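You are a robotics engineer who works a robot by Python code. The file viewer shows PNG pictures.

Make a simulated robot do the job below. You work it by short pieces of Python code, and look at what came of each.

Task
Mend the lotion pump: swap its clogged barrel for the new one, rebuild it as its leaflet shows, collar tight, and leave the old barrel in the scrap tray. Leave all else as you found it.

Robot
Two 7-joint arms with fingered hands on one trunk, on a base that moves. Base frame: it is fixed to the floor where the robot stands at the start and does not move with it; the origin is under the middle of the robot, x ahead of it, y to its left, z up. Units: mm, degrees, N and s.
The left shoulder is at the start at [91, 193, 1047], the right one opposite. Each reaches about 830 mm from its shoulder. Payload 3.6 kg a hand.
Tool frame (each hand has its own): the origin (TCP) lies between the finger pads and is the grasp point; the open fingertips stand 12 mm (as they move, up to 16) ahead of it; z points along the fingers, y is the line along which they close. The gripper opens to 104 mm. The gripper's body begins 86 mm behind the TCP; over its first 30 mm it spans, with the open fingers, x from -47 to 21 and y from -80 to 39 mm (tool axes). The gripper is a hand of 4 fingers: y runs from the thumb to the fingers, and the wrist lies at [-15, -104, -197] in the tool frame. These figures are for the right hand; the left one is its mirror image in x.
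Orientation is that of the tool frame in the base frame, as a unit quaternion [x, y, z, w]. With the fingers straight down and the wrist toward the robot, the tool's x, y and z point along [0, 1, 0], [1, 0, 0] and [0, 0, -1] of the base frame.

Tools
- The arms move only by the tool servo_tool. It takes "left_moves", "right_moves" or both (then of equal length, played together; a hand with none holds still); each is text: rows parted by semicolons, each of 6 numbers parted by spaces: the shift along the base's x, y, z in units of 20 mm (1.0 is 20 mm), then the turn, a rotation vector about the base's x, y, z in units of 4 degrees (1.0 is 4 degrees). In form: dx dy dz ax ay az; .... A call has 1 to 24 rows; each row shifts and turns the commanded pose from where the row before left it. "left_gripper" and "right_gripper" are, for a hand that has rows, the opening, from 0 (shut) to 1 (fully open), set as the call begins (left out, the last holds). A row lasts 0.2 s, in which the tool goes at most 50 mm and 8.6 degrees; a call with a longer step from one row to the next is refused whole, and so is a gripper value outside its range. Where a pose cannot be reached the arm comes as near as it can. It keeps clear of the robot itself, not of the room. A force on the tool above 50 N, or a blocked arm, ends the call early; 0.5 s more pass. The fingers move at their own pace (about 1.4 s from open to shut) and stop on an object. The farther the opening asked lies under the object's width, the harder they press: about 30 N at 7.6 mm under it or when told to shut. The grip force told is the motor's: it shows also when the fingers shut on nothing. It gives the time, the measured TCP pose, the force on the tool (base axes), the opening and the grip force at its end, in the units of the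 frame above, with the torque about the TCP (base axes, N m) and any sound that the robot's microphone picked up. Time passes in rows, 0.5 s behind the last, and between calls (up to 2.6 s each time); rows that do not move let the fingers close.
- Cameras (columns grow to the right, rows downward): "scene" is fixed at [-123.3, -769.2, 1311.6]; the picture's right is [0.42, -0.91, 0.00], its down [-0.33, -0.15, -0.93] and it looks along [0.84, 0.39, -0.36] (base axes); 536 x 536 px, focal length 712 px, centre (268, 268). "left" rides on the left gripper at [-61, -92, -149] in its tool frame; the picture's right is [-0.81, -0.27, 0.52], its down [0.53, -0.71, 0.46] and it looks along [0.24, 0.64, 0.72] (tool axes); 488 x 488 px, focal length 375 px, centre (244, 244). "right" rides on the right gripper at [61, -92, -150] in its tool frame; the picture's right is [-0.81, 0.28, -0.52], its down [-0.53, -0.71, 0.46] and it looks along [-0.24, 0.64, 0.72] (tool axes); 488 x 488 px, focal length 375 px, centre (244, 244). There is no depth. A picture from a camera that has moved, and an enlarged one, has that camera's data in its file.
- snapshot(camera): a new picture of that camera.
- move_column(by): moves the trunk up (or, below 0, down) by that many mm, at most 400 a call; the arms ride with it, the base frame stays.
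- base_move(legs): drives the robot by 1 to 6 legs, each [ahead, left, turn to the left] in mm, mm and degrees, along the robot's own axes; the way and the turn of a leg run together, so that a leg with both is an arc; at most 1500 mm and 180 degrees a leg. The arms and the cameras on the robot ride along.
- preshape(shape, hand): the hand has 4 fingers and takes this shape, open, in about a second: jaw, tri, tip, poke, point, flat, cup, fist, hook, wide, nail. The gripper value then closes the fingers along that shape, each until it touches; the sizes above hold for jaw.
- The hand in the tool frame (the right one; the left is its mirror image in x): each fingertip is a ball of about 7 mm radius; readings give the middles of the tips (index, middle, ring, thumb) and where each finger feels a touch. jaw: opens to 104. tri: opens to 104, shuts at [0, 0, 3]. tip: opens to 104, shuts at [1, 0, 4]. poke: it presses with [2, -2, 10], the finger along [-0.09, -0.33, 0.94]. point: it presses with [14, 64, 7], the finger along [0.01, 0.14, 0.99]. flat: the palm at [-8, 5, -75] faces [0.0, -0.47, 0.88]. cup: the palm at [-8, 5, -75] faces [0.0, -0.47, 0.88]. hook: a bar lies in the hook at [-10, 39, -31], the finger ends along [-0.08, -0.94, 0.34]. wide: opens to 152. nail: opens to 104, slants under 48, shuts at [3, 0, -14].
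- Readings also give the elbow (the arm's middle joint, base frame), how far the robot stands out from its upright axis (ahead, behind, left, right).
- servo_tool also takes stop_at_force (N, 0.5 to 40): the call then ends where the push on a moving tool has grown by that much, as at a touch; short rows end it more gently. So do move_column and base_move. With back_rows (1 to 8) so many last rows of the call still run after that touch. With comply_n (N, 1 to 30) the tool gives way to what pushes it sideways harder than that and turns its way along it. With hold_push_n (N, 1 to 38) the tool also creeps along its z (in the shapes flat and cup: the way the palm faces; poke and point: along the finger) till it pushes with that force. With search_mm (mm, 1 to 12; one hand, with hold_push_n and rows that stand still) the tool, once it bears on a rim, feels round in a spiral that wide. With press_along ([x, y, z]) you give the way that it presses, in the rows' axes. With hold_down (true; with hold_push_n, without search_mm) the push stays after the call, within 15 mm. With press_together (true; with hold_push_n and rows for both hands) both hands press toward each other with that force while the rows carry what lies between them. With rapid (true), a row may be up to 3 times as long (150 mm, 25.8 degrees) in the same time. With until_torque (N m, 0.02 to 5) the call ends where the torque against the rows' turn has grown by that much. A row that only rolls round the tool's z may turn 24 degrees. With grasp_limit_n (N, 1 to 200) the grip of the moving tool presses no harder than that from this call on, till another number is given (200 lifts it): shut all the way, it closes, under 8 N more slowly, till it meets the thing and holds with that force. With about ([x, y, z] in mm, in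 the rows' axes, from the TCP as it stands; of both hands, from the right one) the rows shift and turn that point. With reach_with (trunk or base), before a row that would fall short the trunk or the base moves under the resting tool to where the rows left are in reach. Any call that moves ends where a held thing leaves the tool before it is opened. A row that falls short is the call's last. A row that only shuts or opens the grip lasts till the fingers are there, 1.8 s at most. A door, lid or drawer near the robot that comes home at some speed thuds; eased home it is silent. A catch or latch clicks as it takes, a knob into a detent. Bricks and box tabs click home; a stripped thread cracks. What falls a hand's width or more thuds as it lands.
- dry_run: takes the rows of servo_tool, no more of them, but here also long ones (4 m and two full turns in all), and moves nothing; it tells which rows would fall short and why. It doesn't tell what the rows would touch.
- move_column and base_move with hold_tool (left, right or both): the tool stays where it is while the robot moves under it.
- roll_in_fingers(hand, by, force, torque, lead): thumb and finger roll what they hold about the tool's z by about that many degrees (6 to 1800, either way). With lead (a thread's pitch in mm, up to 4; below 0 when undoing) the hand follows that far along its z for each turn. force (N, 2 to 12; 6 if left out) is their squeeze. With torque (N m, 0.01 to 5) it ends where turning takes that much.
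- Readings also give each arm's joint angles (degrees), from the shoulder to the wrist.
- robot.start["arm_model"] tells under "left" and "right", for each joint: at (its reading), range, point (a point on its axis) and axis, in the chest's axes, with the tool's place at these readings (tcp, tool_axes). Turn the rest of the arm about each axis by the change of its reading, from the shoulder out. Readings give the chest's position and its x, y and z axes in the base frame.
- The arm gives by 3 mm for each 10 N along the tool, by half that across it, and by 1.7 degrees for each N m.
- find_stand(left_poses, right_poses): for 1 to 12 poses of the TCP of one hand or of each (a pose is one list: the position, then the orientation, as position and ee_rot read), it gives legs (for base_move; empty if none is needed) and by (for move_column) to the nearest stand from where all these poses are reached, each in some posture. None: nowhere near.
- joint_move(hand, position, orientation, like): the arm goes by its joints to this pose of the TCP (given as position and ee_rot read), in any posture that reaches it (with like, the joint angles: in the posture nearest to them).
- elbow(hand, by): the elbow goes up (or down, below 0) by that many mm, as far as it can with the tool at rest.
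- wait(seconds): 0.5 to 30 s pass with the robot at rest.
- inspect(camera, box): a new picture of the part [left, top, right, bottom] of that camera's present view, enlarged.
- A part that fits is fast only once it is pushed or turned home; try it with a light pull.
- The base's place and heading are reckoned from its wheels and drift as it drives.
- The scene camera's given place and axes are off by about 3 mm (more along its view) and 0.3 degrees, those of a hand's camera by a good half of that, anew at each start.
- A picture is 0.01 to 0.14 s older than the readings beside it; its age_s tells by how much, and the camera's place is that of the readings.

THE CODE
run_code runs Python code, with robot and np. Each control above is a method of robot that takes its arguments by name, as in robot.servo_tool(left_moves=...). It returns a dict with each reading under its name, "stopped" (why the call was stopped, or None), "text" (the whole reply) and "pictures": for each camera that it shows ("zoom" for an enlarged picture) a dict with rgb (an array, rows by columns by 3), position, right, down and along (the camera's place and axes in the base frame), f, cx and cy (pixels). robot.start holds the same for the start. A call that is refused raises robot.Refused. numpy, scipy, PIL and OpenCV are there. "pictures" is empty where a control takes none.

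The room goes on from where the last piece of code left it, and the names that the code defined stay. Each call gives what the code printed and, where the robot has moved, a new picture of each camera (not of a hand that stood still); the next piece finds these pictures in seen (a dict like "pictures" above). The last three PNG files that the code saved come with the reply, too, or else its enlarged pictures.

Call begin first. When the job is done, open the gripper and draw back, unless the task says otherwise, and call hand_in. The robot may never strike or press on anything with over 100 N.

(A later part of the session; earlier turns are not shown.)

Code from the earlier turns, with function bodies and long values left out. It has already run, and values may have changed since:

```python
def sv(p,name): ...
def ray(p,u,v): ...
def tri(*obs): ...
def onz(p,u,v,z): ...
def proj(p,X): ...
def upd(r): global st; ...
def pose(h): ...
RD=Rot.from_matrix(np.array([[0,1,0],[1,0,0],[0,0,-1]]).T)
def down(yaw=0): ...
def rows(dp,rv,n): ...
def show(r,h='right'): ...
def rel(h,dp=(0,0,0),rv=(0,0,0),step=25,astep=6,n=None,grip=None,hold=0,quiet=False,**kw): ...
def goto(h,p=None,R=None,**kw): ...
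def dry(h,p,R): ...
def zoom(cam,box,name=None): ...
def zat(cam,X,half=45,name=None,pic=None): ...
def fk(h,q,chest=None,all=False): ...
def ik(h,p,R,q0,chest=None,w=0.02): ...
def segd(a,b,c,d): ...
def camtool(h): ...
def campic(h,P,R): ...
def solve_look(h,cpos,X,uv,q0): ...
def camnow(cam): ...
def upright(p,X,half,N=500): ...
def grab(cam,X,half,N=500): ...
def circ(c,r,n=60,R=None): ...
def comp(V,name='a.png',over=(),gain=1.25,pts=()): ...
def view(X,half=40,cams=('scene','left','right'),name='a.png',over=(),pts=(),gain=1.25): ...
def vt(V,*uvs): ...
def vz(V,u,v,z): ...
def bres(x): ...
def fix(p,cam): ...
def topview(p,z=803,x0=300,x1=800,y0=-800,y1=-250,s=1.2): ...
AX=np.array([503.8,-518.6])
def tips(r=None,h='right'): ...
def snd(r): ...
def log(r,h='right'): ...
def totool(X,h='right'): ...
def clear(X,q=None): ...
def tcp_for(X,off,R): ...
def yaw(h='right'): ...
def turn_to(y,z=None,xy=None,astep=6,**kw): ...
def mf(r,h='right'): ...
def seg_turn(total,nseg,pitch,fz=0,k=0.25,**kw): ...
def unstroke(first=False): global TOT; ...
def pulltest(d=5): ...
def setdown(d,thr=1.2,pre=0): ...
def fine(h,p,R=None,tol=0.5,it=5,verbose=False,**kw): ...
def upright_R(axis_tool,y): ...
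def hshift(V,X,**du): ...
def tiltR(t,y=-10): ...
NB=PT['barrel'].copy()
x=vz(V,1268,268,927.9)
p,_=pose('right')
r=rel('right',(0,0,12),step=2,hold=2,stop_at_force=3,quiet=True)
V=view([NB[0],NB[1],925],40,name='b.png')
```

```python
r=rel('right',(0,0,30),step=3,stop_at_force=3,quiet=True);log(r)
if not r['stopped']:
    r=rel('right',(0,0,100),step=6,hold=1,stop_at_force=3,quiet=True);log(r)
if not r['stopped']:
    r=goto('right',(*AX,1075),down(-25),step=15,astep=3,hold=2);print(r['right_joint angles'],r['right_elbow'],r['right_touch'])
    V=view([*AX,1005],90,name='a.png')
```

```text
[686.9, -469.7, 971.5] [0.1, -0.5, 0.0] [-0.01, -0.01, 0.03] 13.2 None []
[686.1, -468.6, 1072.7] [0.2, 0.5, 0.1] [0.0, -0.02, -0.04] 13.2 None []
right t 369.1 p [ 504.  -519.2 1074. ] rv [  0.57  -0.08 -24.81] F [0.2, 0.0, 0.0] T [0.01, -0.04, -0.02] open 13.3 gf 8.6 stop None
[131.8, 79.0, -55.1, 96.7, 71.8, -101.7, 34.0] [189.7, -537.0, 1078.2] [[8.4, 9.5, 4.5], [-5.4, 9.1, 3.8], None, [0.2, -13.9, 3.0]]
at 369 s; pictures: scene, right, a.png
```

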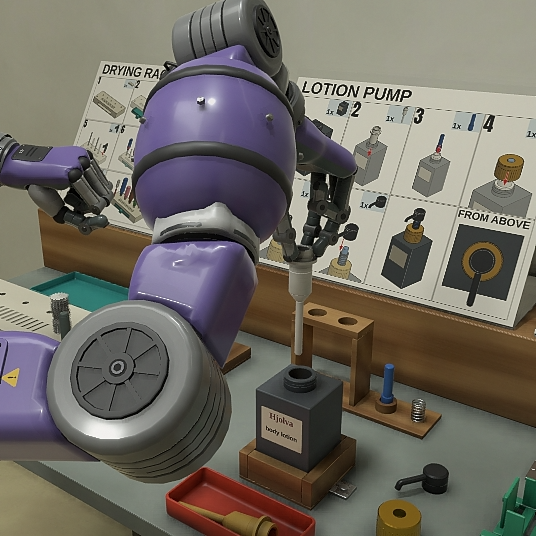

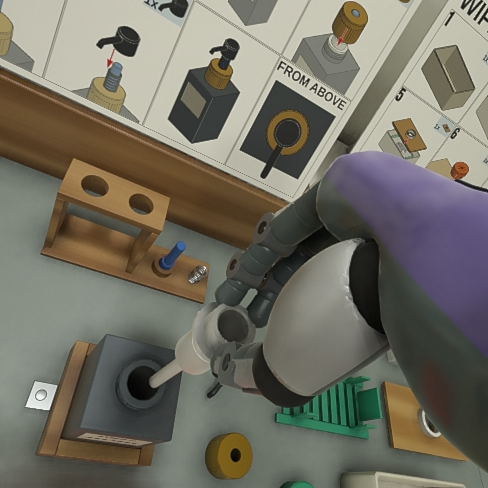

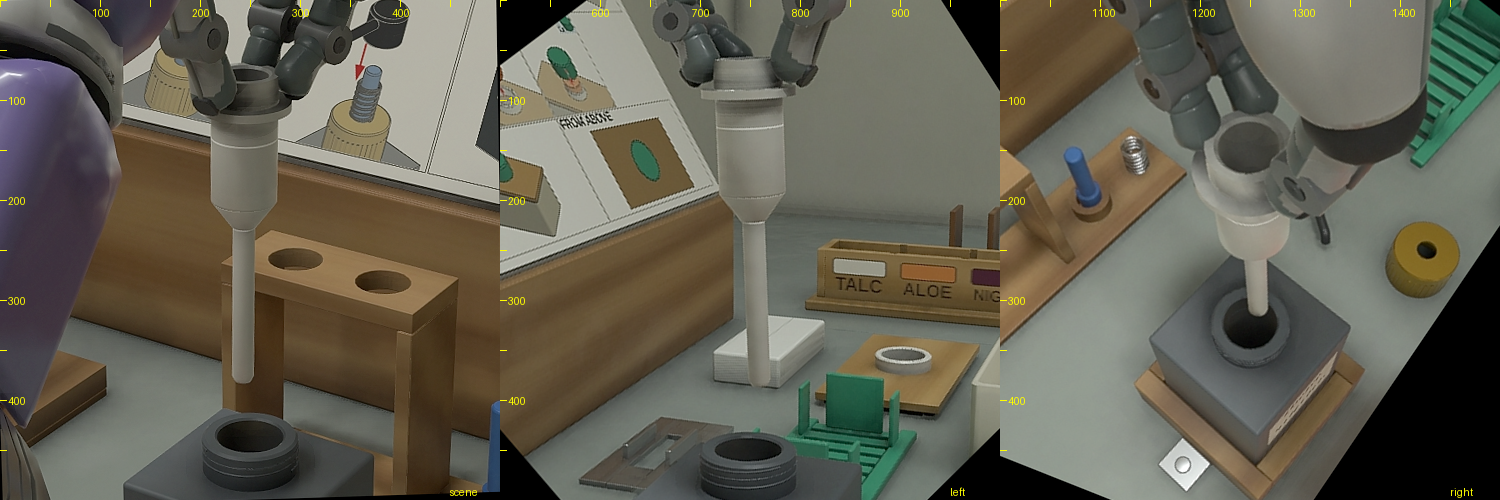

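```python
top,e1=vt(V,(244.5,75),(746.5,59));bot,e2=vt(V,(243,381),(760.5,385));nk,e3=vt(V,(250.5,435),(748.5,449));print(top,e1,bot,e2,nk,e3)
BB=totool(bot);BT=totool(top);R=upright_R(BB-BT,-25);print((R*RD.inv()).as_rotvec(degrees=True))
r=goto('right',tcp_for([nk[0],nk[1],bot[2]-10],BB,R),R,n=4,hold=1)
r=rel('right',(0,0,-68),step=5,hold=2,stop_at_force=2,quiet=True);log(r)
V=view([*AX,955],50,name='a.png')
```

```text
[ 504.32 -516.44 1072.14] [0.93, 0.93] [ 499.46 -517.77  954.24] [0.55, 0.55] [ 504.23 -518.77  928.92] [0.33, 0.33]
[  1.72  -2.27 -24.99]
right t 370.3 p [ 505.1 -521.3 1065.9] rv [  1.8   -2.12 -24.75] F [0.2, -0.6, -0.7] T [-0.03, 0.0, -0.02] open 11.5 gf 8.9 stop None
[503.8, -521.0, 995.9] [-0.02, 0.07, -0.12] [0.03, 0.01, 0.01] 12.5 None []
at 374 s; pictures: scene, right, a.png
```

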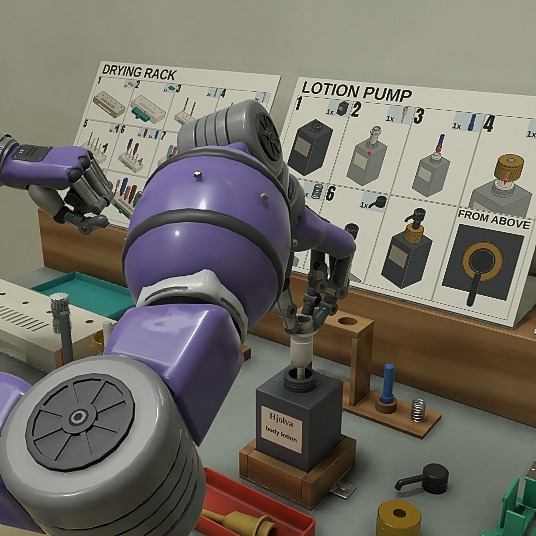

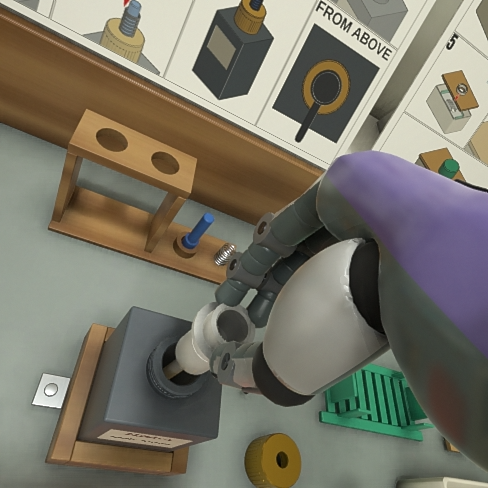

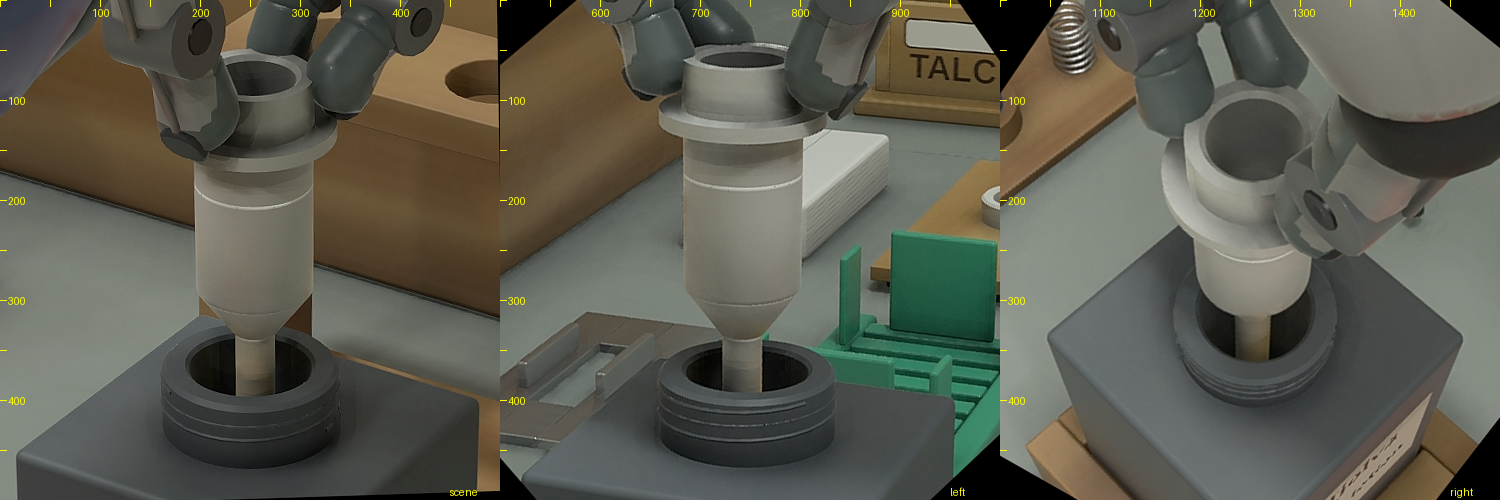

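```python
d=hshift(V,[*AX,940],scene=-4,left=4.5);print(d)
r=rel('right',d+[0,0,-6],n=3,hold=1,quiet=True)
r=rel('right',(0,0,-36),step=2,hold=2,stop_at_force=2,quiet=True);log(r)
V=view([*AX,940],35,name='a.png')
if not r['stopped']:
    r=rel('right',(0,0,-14),step=1,stop_at_force=2,quiet=True);log(r)
    r=upd(robot.wait(seconds=0.6));log(r)
    V=view([*AX,940],35,name='b.png')
```

```text
[-1.01  0.47  0.  ]
[503.2, -520.0, 954.5] [0.47, 0.3, -0.56] [-0.01, 0.01, 0.0] 12.5 None []
[503.0, -520.2, 944.4] [-0.4, 0.3, 0.1] [0.02, -0.04, 0.02] 12.5 stopped in row 14 (right hand): the force on the tool changed by as much as was asked; the commanded pose now lies on the row's line, as far along as the tool got []
[503.0, -520.2, 944.4] [0.03, -0.1, 0.73] [0.02, 0.02, 0.01] 12.5 None []
at 383 s; pictures: scene, right, a.png, b.png
```

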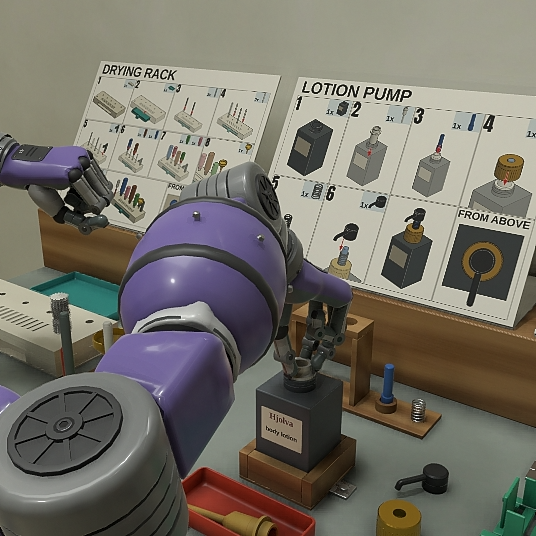

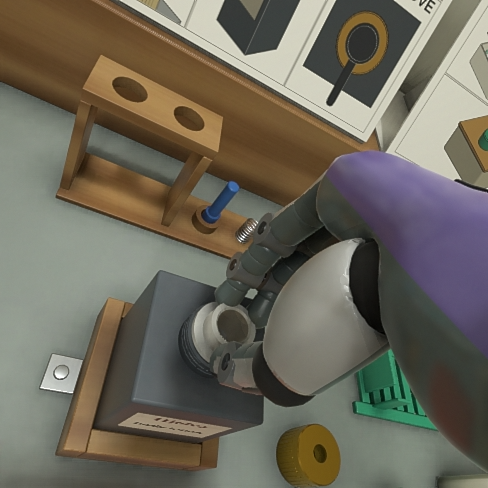

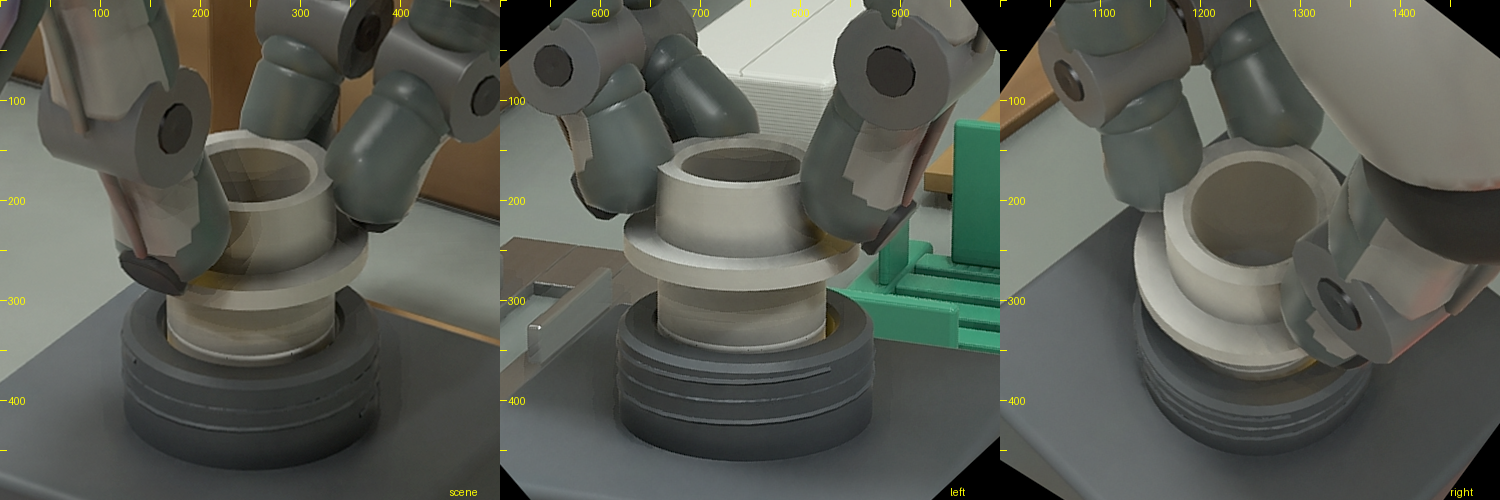

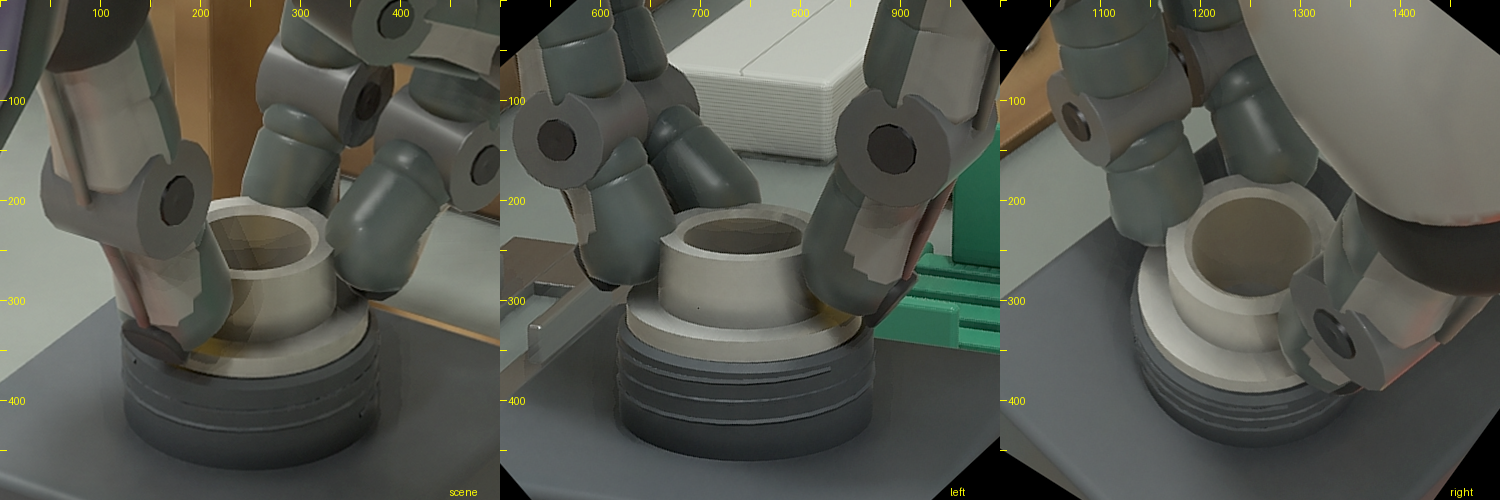

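```python
r=rel('right',n=3,grip=0.36,quiet=True);log(r)
r=rel('right',(0,0,25),step=6,quiet=True,hold=1);log(r)
VNB=view([*AX,940],35,name='a.png')
r=rel('right',(0,0,35),step=15,quiet=True,grip=0.24)
R=down(-10);PIS=np.array([666.8,-576.0,870.1])
r=goto('right',(PIS[0]-5,PIS[1]-3,985),R,hold=1);print(r['right_joint angles'],r['right_elbow'])
if r['right_elbow'][2]<1060: r=upd(robot.elbow(hand='right',by=1075-r['right_elbow'][2]))
g=np.array([PIS[0],PIS[1],890])+R.apply([0,-2.2,0])
r=goto('right',g,R,step=8,stop_at_force=3,hold=2);print(r['right_joint angles'],clear([*AX,943]))
V=view([PIS[0],PIS[1],865],35,name='b.png')
```

```text
[503.1, -520.3, 944.2] [-0.2, 0.03, 0.32] [0.02, -0.04, -0.04] 36.5 None []
[503.1, -521.2, 967.7] [0.7, -0.2, -0.3] [0.01, -0.02, -0.05] 36.4 None []
right t 389.1 p [ 660.7 -580.8  984.9] rv [  0.     0.   -10.14] F [0.5, 0.3, -0.2] T [-0.02, 0.03, 0.0] open 24.9 gf 0.1 stop None
[126.7, 55.6, -54.7, 46.5, 66.7, -79.0, -4.6] [308.1, -482.7, 1066.6]
right t 393.4 p [ 664.9 -574.1  889.3] rv [ -0.08  -0.08 -10.23] F [0.5, -0.5, 0.1] T [-0.02, 0.01, 0.03] open 24.9 gf 0.0 stop None
[114.1, 60.5, -58.0, 55.3, 71.7, -67.3, 1.1] {'ball': 64, 'wrist': 114, 'w2': 101, 'cam': 100, 'el': array([ 287., -498., 1025.])}
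at 393 s; pictures: scene, right, a.png, b.png
```

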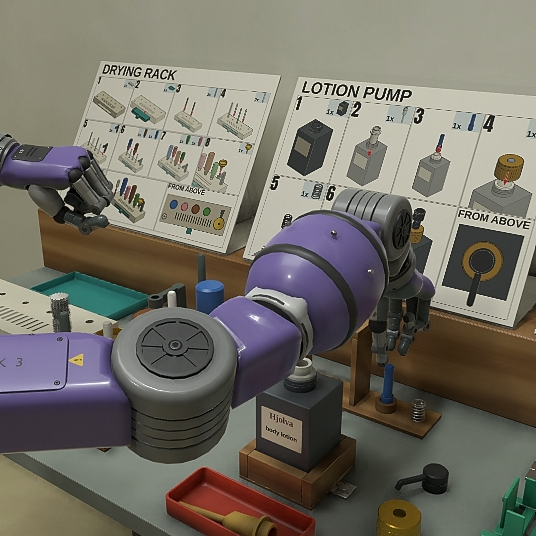

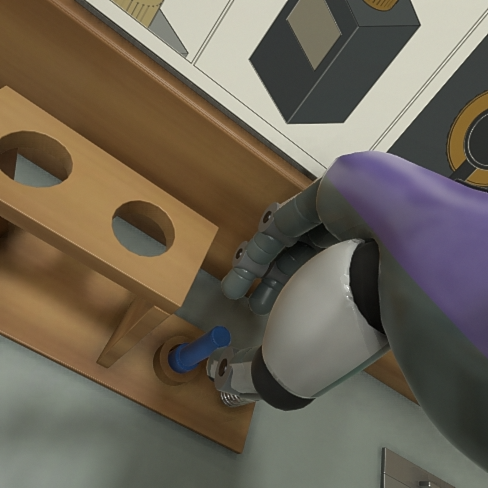

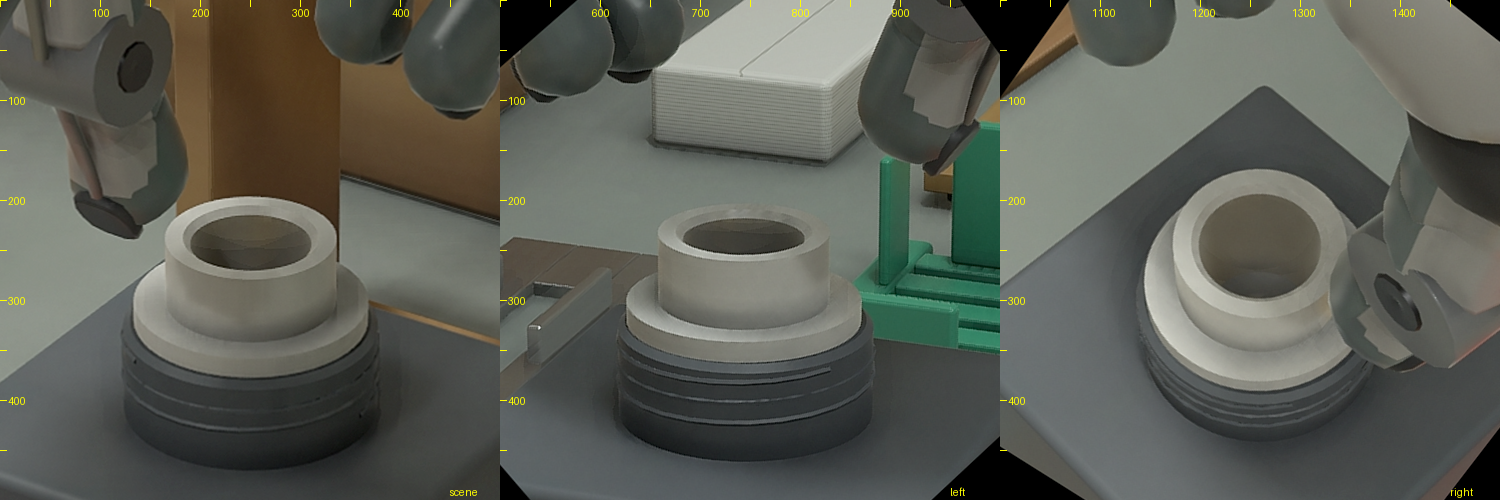

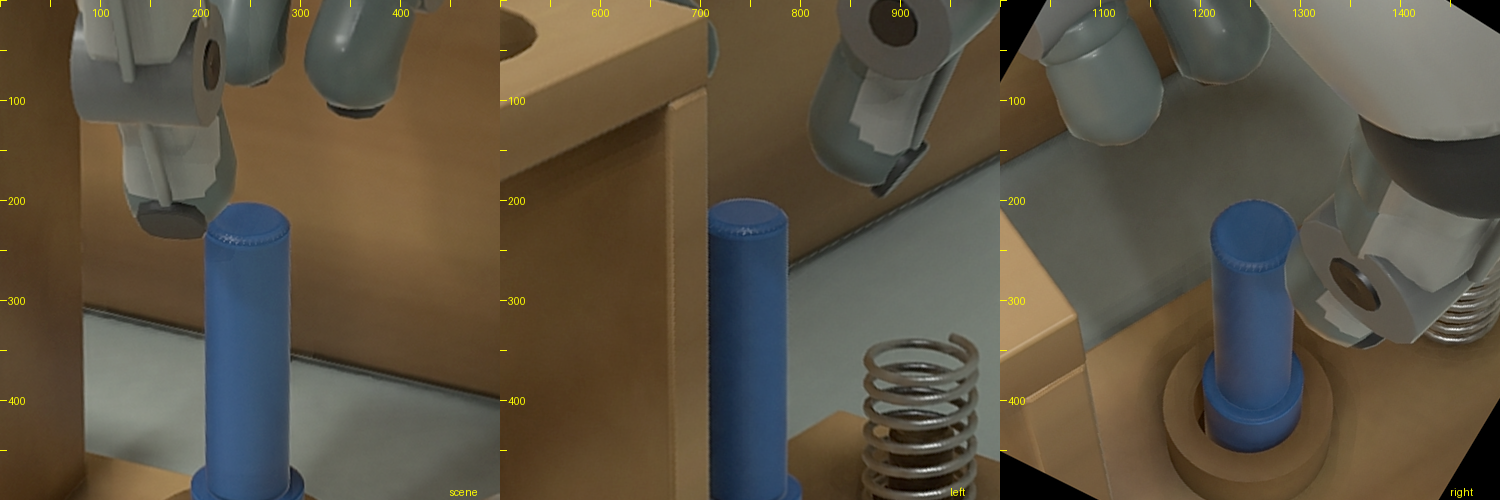

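```python
x=vz(V,1253,231,870.1);t=totool(x);print(x,t,vt(V,(247.5,218),(745,213)))
d=R.apply([t[0]-0.0,t[1]-1.5,0]);print(d)
d=0.5*d+0.5*(np.r_[g[:2]-pose('right')[0][:2],0]);print(d)
r=rel('right',d+[0,0,-28],step=4,hold=2,stop_at_force=2.5,quiet=True);log(r)
r=rel('right',n=4,grip=0.0,grasp_limit_n=6,quiet=True);log(r);print(r['right_touch'],r['right_fingertips'],r['right_gripper_force'])
V=view([PIS[0],PIS[1],840],45,name='a.png')
```

```text
[ 666.41 -576.19  870.1 ] [-1.76  1.82 19.21] (array([ 667.23, -575.64,  870.27]), [0.4, 0.4])
[ 0.01 -1.79  0.  ]
[-0.13 -1.65  0.  ]
[665.3, -574.6, 862.9] [-0.35, 0.13, -0.49] [-0.01, 0.0, 0.02] 24.9 None []
[665.3, -574.7, 862.9] [0.03, 0.08, 0.17] [-0.01, 0.01, 0.0] 4.8 None []
[[4.7, 6.0, 4.1], [-5.0, 4.5, 4.8], None, [0.5, -3.9, 3.2]] [[8.1, 10.1, 3.7], [-8.4, 9.0, 4.5], [-25.0, -6.3, -63.6], [1.0, -10.7, 3.7]] 6.2
at 398 s; pictures: scene, right, a.png
```

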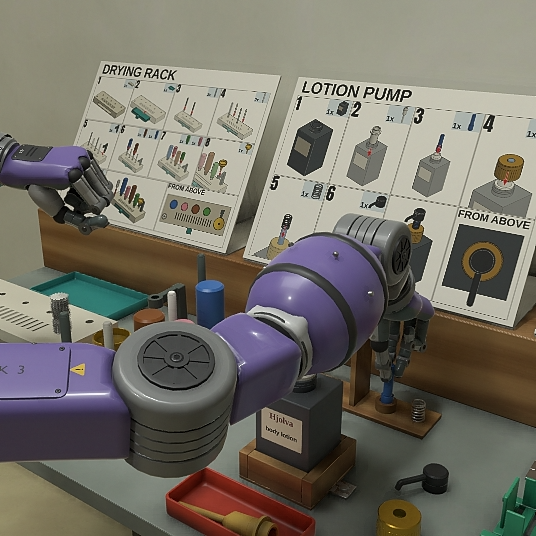

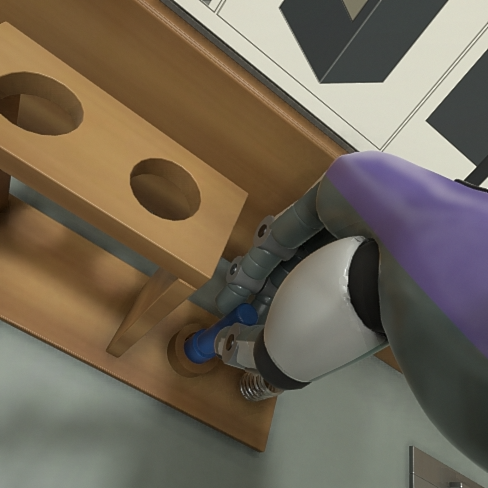

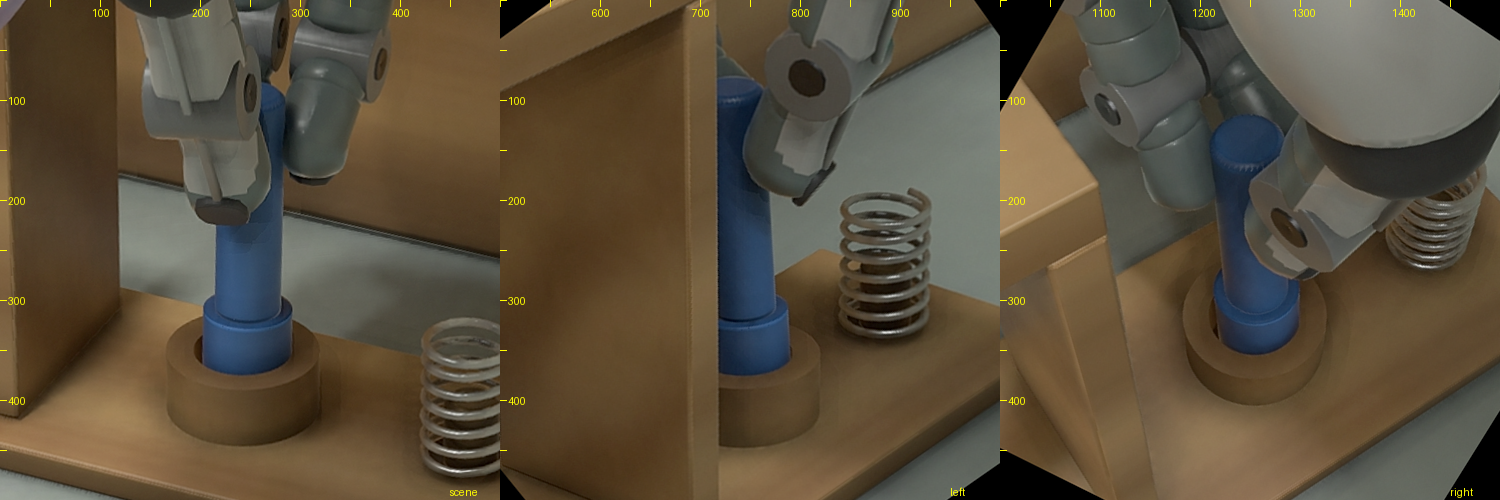

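```python
r=rel('right',(0,0,20),step=3,stop_at_force=2.5,quiet=True);log(r)
if not r['stopped']:
    r=rel('right',(-5,-3,140),step=15,quiet=True);log(r)
    r=goto('right',(AX[0]-1.5,AX[1],1015),down(-25),step=20,astep=3,hold=2);print(r['right_joint angles'],r['right_elbow'],r['right_touch'])
    V=view([*AX,980],55,name='a.png')
```

```text
[666.0, -576.6, 883.1] [-0.3, -0.1, 1.1] [0.05, 0.03, 0.01] 4.7 None []
[662.0, -578.0, 1023.1] [-1.8, -1.3, -0.7] [-0.01, -0.01, 0.0] 4.7 None []
right t 404.5 p [ 500.  -518.4 1013.3] rv [ -0.08  -0.24 -24.5 ] F [0.3, -0.7, 0.2] T [0.03, 0.0, 0.03] open 4.9 gf 6.2 stop None
[115.1, 85.9, -48.7, 104.8, 72.5, -92.0, 37.9] [158.8, -548.6, 1062.9] [[5.3, 5.5, 3.7], [-5.5, 5.6, 3.1], None, [-0.5, -3.4, 3.9]]
at 405 s; pictures: scene, right, a.png
```

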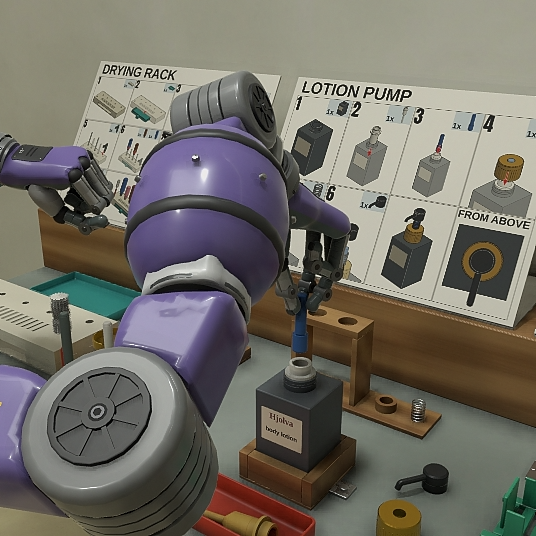

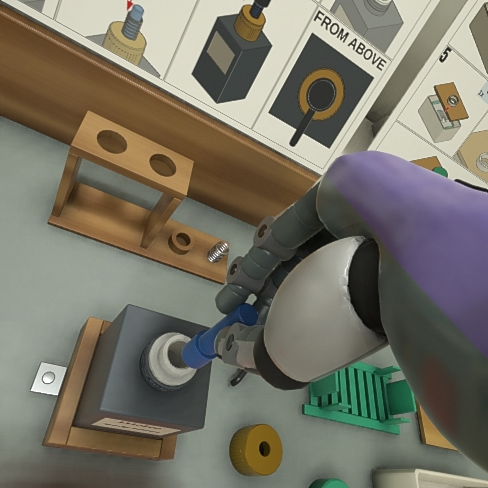

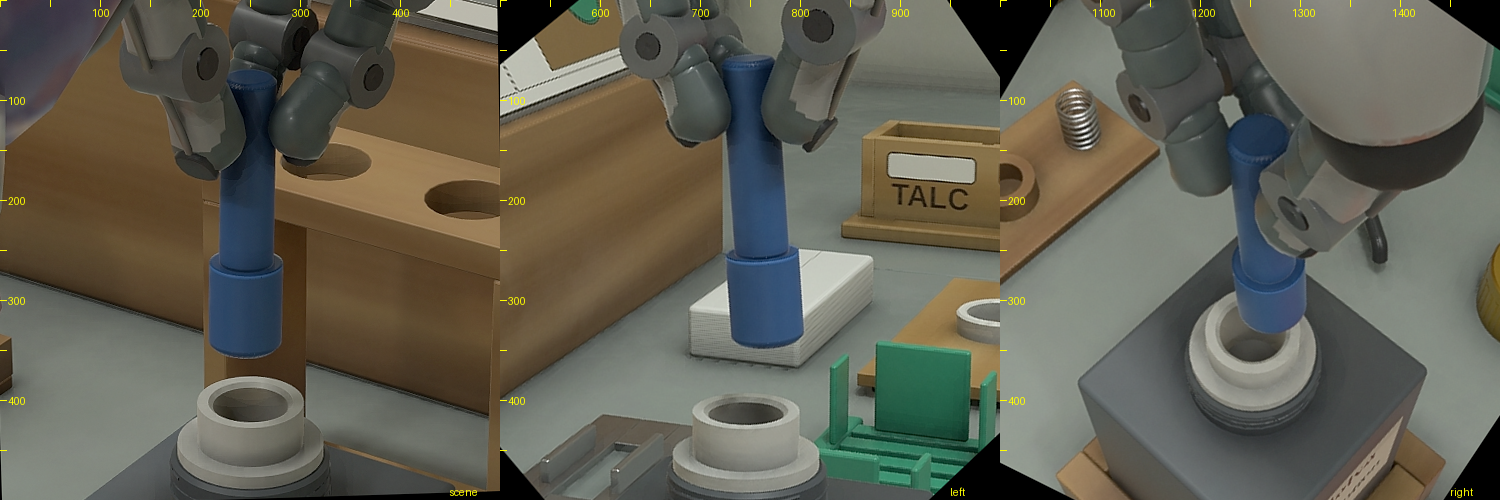

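```python
top,e1=vt(V,(250,79),(749,60));bot,e2=vt(V,(245.5,342),(767.5,338));bt,e3=vt(V,(250.5,402),(746,410));print(top,e1,bot,e2,bt,e3)
PB=totool(bot);PTP=totool(top);R=upright_R(PB-PTP,-25);print((R*RD.inv()).as_rotvec(degrees=True),PB,PTP)
r=goto('right',tcp_for([bt[0],bt[1],bt[2]+6],PB,R),R,n=5,hold=2)
V=view([*AX,965],40,name='a.png')
```

```text
[ 503.79 -518.75 1021.57] [0.6, 0.6] [ 499.81 -519.23  959.51] [0.28, 0.28] [ 504.44 -518.7   942.22] [0.57, 0.57]
[  1.12  -3.77 -24.99] [-0.8  -0.07 53.79] [ 1.25  3.63 -8.25]
right t 406.0 p [ 501.9 -517.9 1004.6] rv [  1.14  -3.43 -25.41] F [0.4, 0.5, 0.8] T [-0.01, 0.0, 0.0] open 4.9 gf 5.9 stop None
at 406 s; pictures: scene, right, a.png
```

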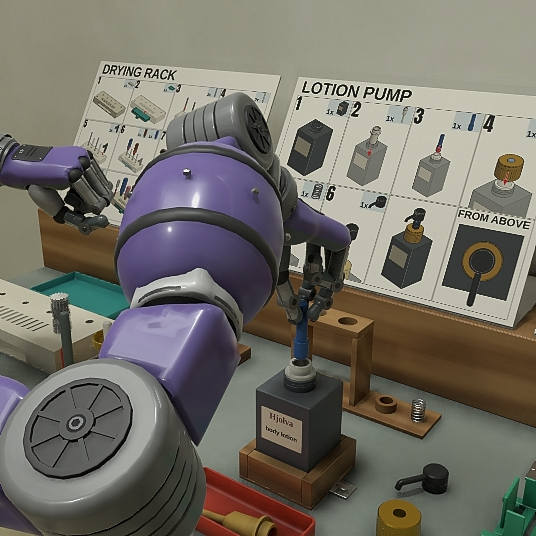

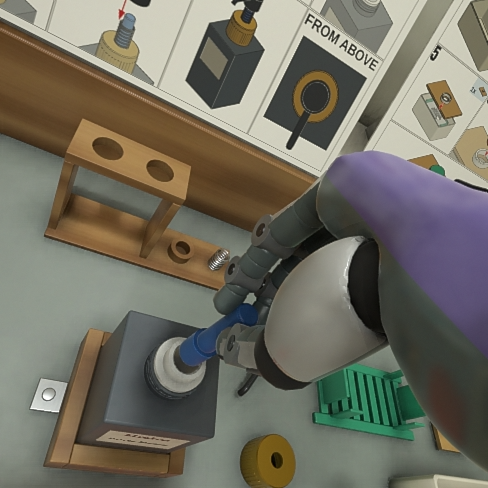

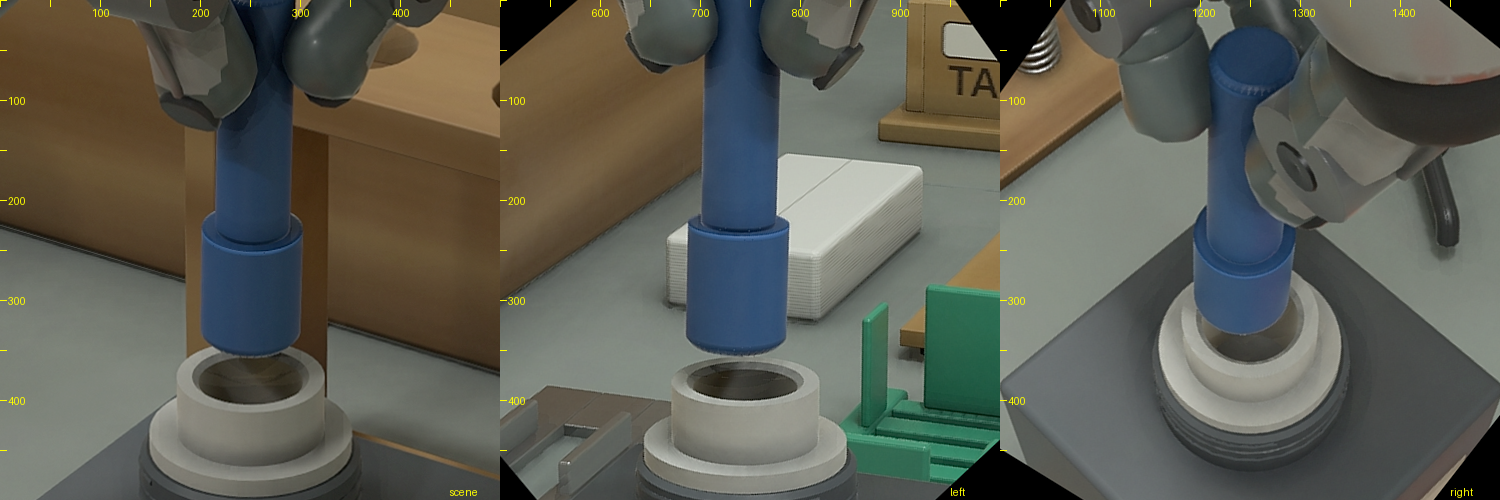

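```python
dt=hshift(V,[*AX,965],scene=-4,left=-5.5)/42;rv=np.degrees(np.cross([0,0,1],dt))*0.8;print(rv)
d=hshift(V,[*AX,945],scene=-0.5,left=9);print(d)
r=rel('right',d+[0,0,-4],rv,n=3,hold=2,quiet=True,about=list(pose('right')[1].apply(PB)));log(r)
V=view([*AX,955],30,name='a.png')
```

```text
[-1.07  0.79  0.  ]
[-1.4  -0.47  0.  ]
[501.1, -518.7, 999.7] [0.2, 0.26, -0.76] [0.0, -0.01, 0.0] 4.5 None []
at 407 s; pictures: scene, right, a.png
```

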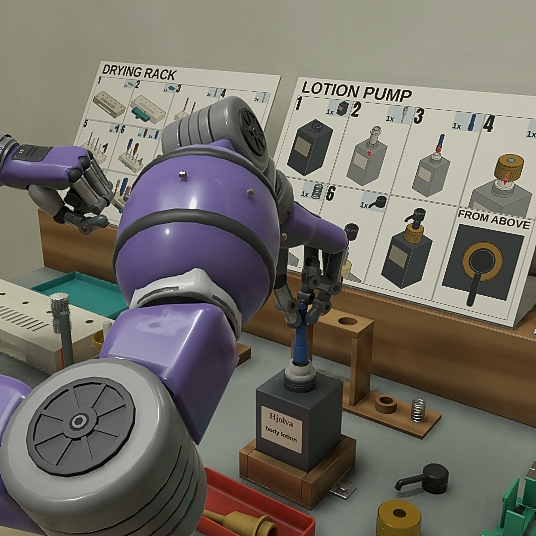

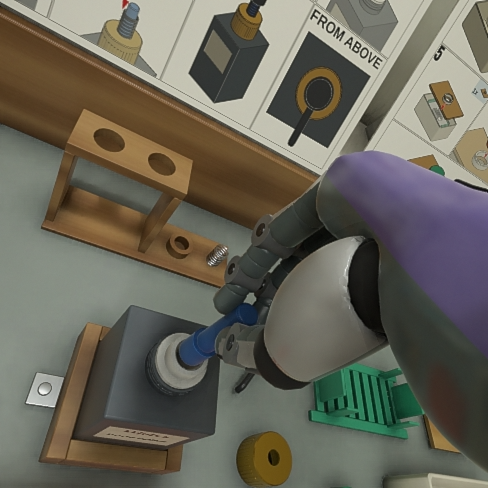

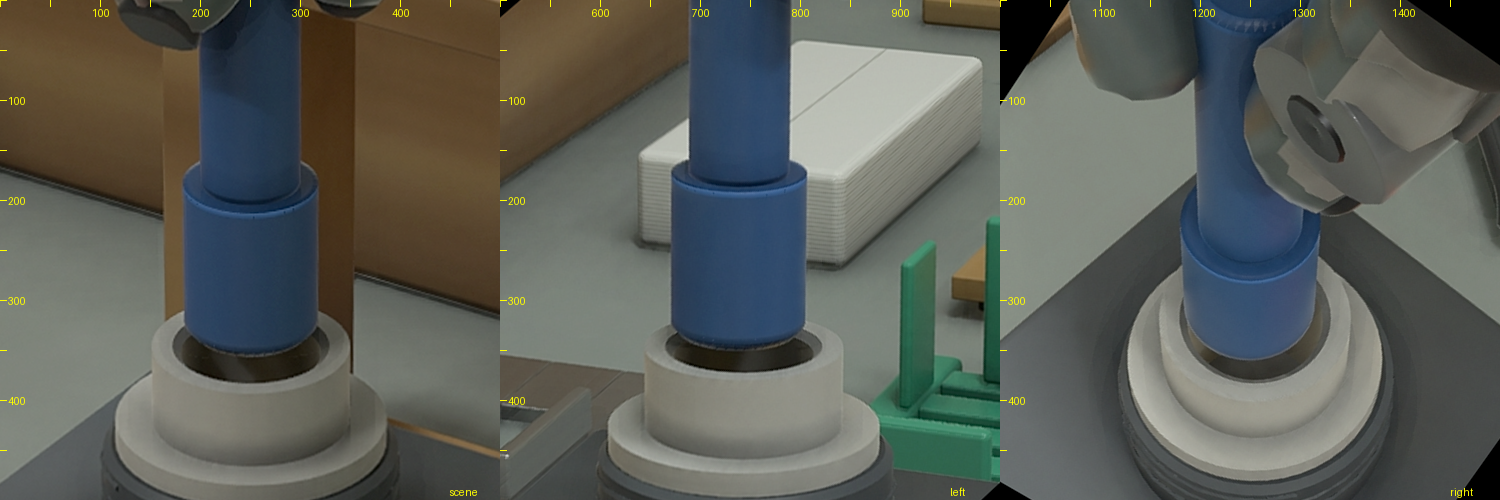

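```python
d=hshift(V,[*AX,945],scene=-0.5,left=5)
r=rel('right',d,n=1,hold=1,quiet=True)
r=rel('right',(0,0,-22),step=1,stop_at_force=2,quiet=True);log(r)
if not r['stopped']:
    r=rel('right',(0,0,-8),step=1,stop_at_force=2,quiet=True);log(r)
r=upd(robot.wait(seconds=0.6));log(r)
V=view([*AX,955],45,name='a.png')
```

```text
[501.8, -519.7, 977.1] [0.4, 0.0, -0.3] [-0.01, 0.0, 0.01] 5.0 None []
[499.1, -518.5, 974.2] [0.2, 0.2, 1.0] [-0.03, 0.06, 0.01] 4.7 stopped in row 7 (right hand): the force on the tool changed by as much as was asked; the commanded pose now lies on the row's line, as far along as the tool got []
[499.1, -518.5, 974.2] [-0.13, 0.23, 1.1] [-0.03, -0.02, 0.0] 4.7 None []
at 415 s; pictures: scene, right, a.png
```

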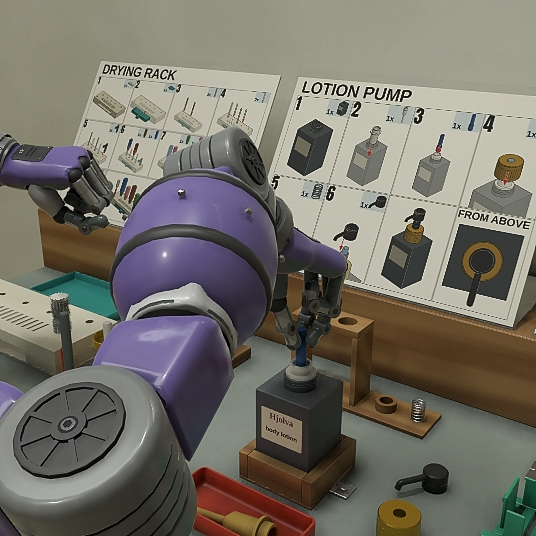

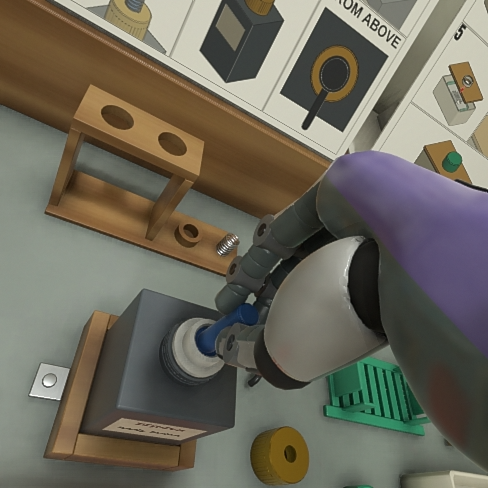

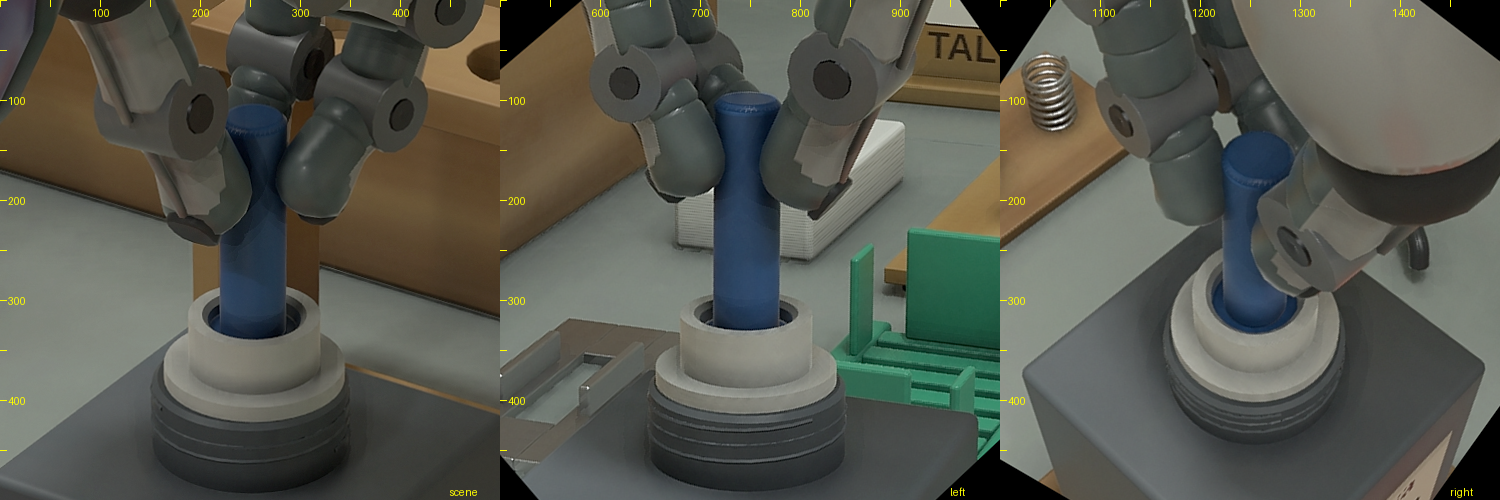

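```python
r=rel('right',n=3,grip=0.24,quiet=True);log(r)
r=rel('right',(-1.5,0,35),step=6,quiet=True,hold=1);log(r)
VPS=view([*AX,955],45,name='a.png')
R=down(-10)
r=goto('right',(450,-649,1015),R,grip=0.58)
r=goto('right',(449.5,-649.3,860),R,step=15,stop_at_force=4,hold=2);print(r['right_joint angles'],clear([*AX,982]))
V=view([450,-649,825],45,name='b.png',cams=('scene','right'))
```

```text
[499.1, -518.6, 973.9] [0.08, -0.12, 0.39] [0.01, -0.01, -0.02] 24.0 None []
[499.7, -519.1, 1008.8] [0.3, 0.4, 0.4] [0.01, -0.01, 0.01] 24.0 None []
right t 419.9 p [ 449.8 -646.  1014.6] rv [ 0.16 -0.16 -9.66] F [0.9, 0.5, -0.9] T [-0.04, 0.04, -0.02] open 57.9 gf 0.0 stop None
right t 426.6 p [ 448.5 -651.9  858.9] rv [ 0.    0.32 -9.98] F [-0.4, -0.6, -0.5] T [-0.01, -0.02, 0.03] open 57.9 gf 0.2 stop None
[103.7, 102.9, -73.3, 88.2, 98.0, -49.3, -5.4] {'ball': 218, 'wrist': 169, 'w2': 143, 'cam': 117, 'el': array([  74., -551., 1076.])}
at 427 s; pictures: scene, right, a.png, b.png
```

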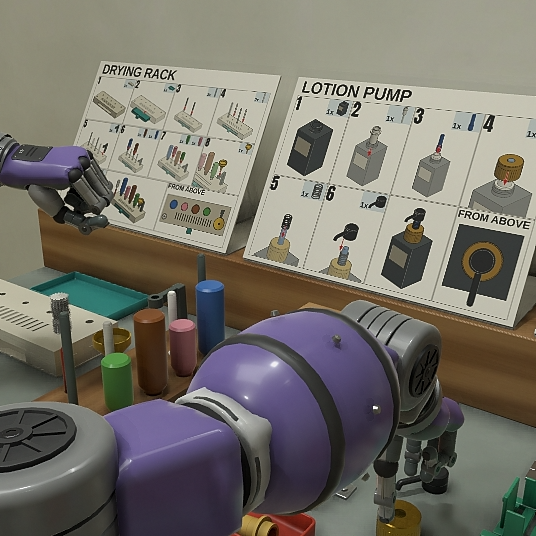

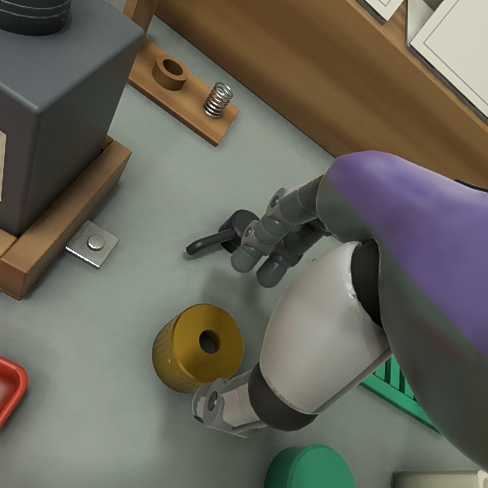

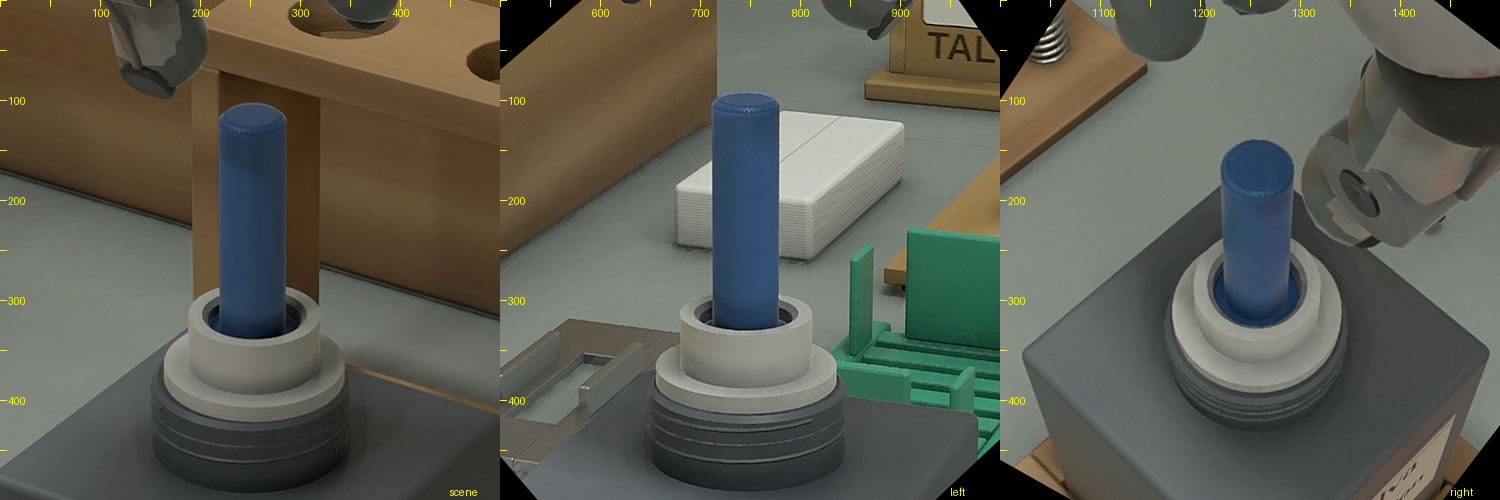

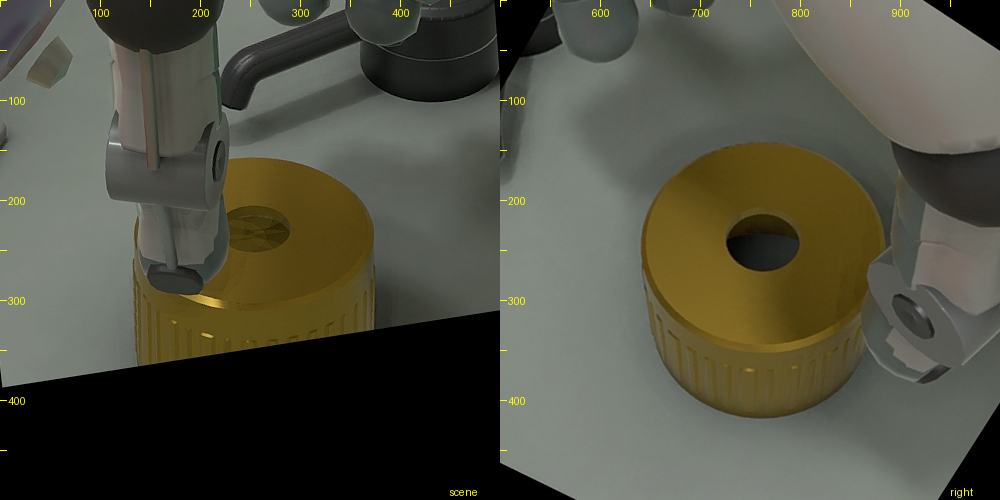

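```python
x=vz(V,763,242,830);t=totool(x);print(x,t)
d=R.apply([t[0],t[1]+0.8,0]);print(d)
p=pose('right')[0]
r=rel('right',[d[0]*0.7+0.3*(450-p[0]),d[1]*0.7+0.3*(-649.3-p[1]),821.5-p[2]],step=5,hold=2,stop_at_force=2.5,quiet=True);log(r)
r=rel('right',n=4,grip=0.0,grasp_limit_n=10,quiet=True);log(r);print(r['right_touch'],r['right_fingertips'],r['right_gripper_force'])
r=rel('right',(0,0,20),step=4,quiet=True,stop_at_force=4);log(r)
r=rel('right',(0,0,180),step=20,quiet=True);log(r)
r=goto('right',(*AX,1020),down(-25),step=20,astep=3,hold=2);print(r['right_joint angles'],r['right_elbow'],r['right_touch'])
V=view([*AX,1000],45,name='a.png')
```

```text
[ 447.48 -649.74  830.  ] [ 1.97 -1.22 28.91]
[-0.07  2.01  0.  ]
[448.8, -649.4, 820.2] [0.17, 0.09, 0.48] [0.01, 0.0, 0.06] 57.9 None []
[448.8, -649.5, 820.1] [-0.08, -0.22, 0.16] [0.02, -0.01, 0.0] 36.3 None []
[[5.5, 20.0, 4.2], [-6.7, 19.7, 4.0], None, [0.6, -21.5, 2.8]] [[9.6, 23.8, 3.6], [-8.7, 25.0, 3.5], [-24.9, -6.9, -62.2], [-0.7, -27.5, 2.7]] 9.8
[449.7, -648.2, 841.2] [-0.4, -0.8, 0.3] [0.0, 0.0, 0.0] 35.6 None []
[450.4, -649.9, 1022.8] [-0.1, 0.1, -0.3] [-0.01, 0.0, 0.0] 35.2 None []
right t 436.6 p [ 503.3 -517.7 1017.4] rv [ -0.57   0.25 -25.32] F [0.0, -0.1, -0.1] T [-0.02, -0.03, 0.0] open 35.2 gf 9.6 stop None
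[109.3, 83.7, -41.8, 103.7, 70.5, -94.3, 37.7] [165.6, -545.0, 1058.4] [[5.8, 20.6, 4.4], [-6.8, 19.9, 4.4], None, [0.2, -21.2, 2.9]]
at 437 s; pictures: scene, right, a.png
```

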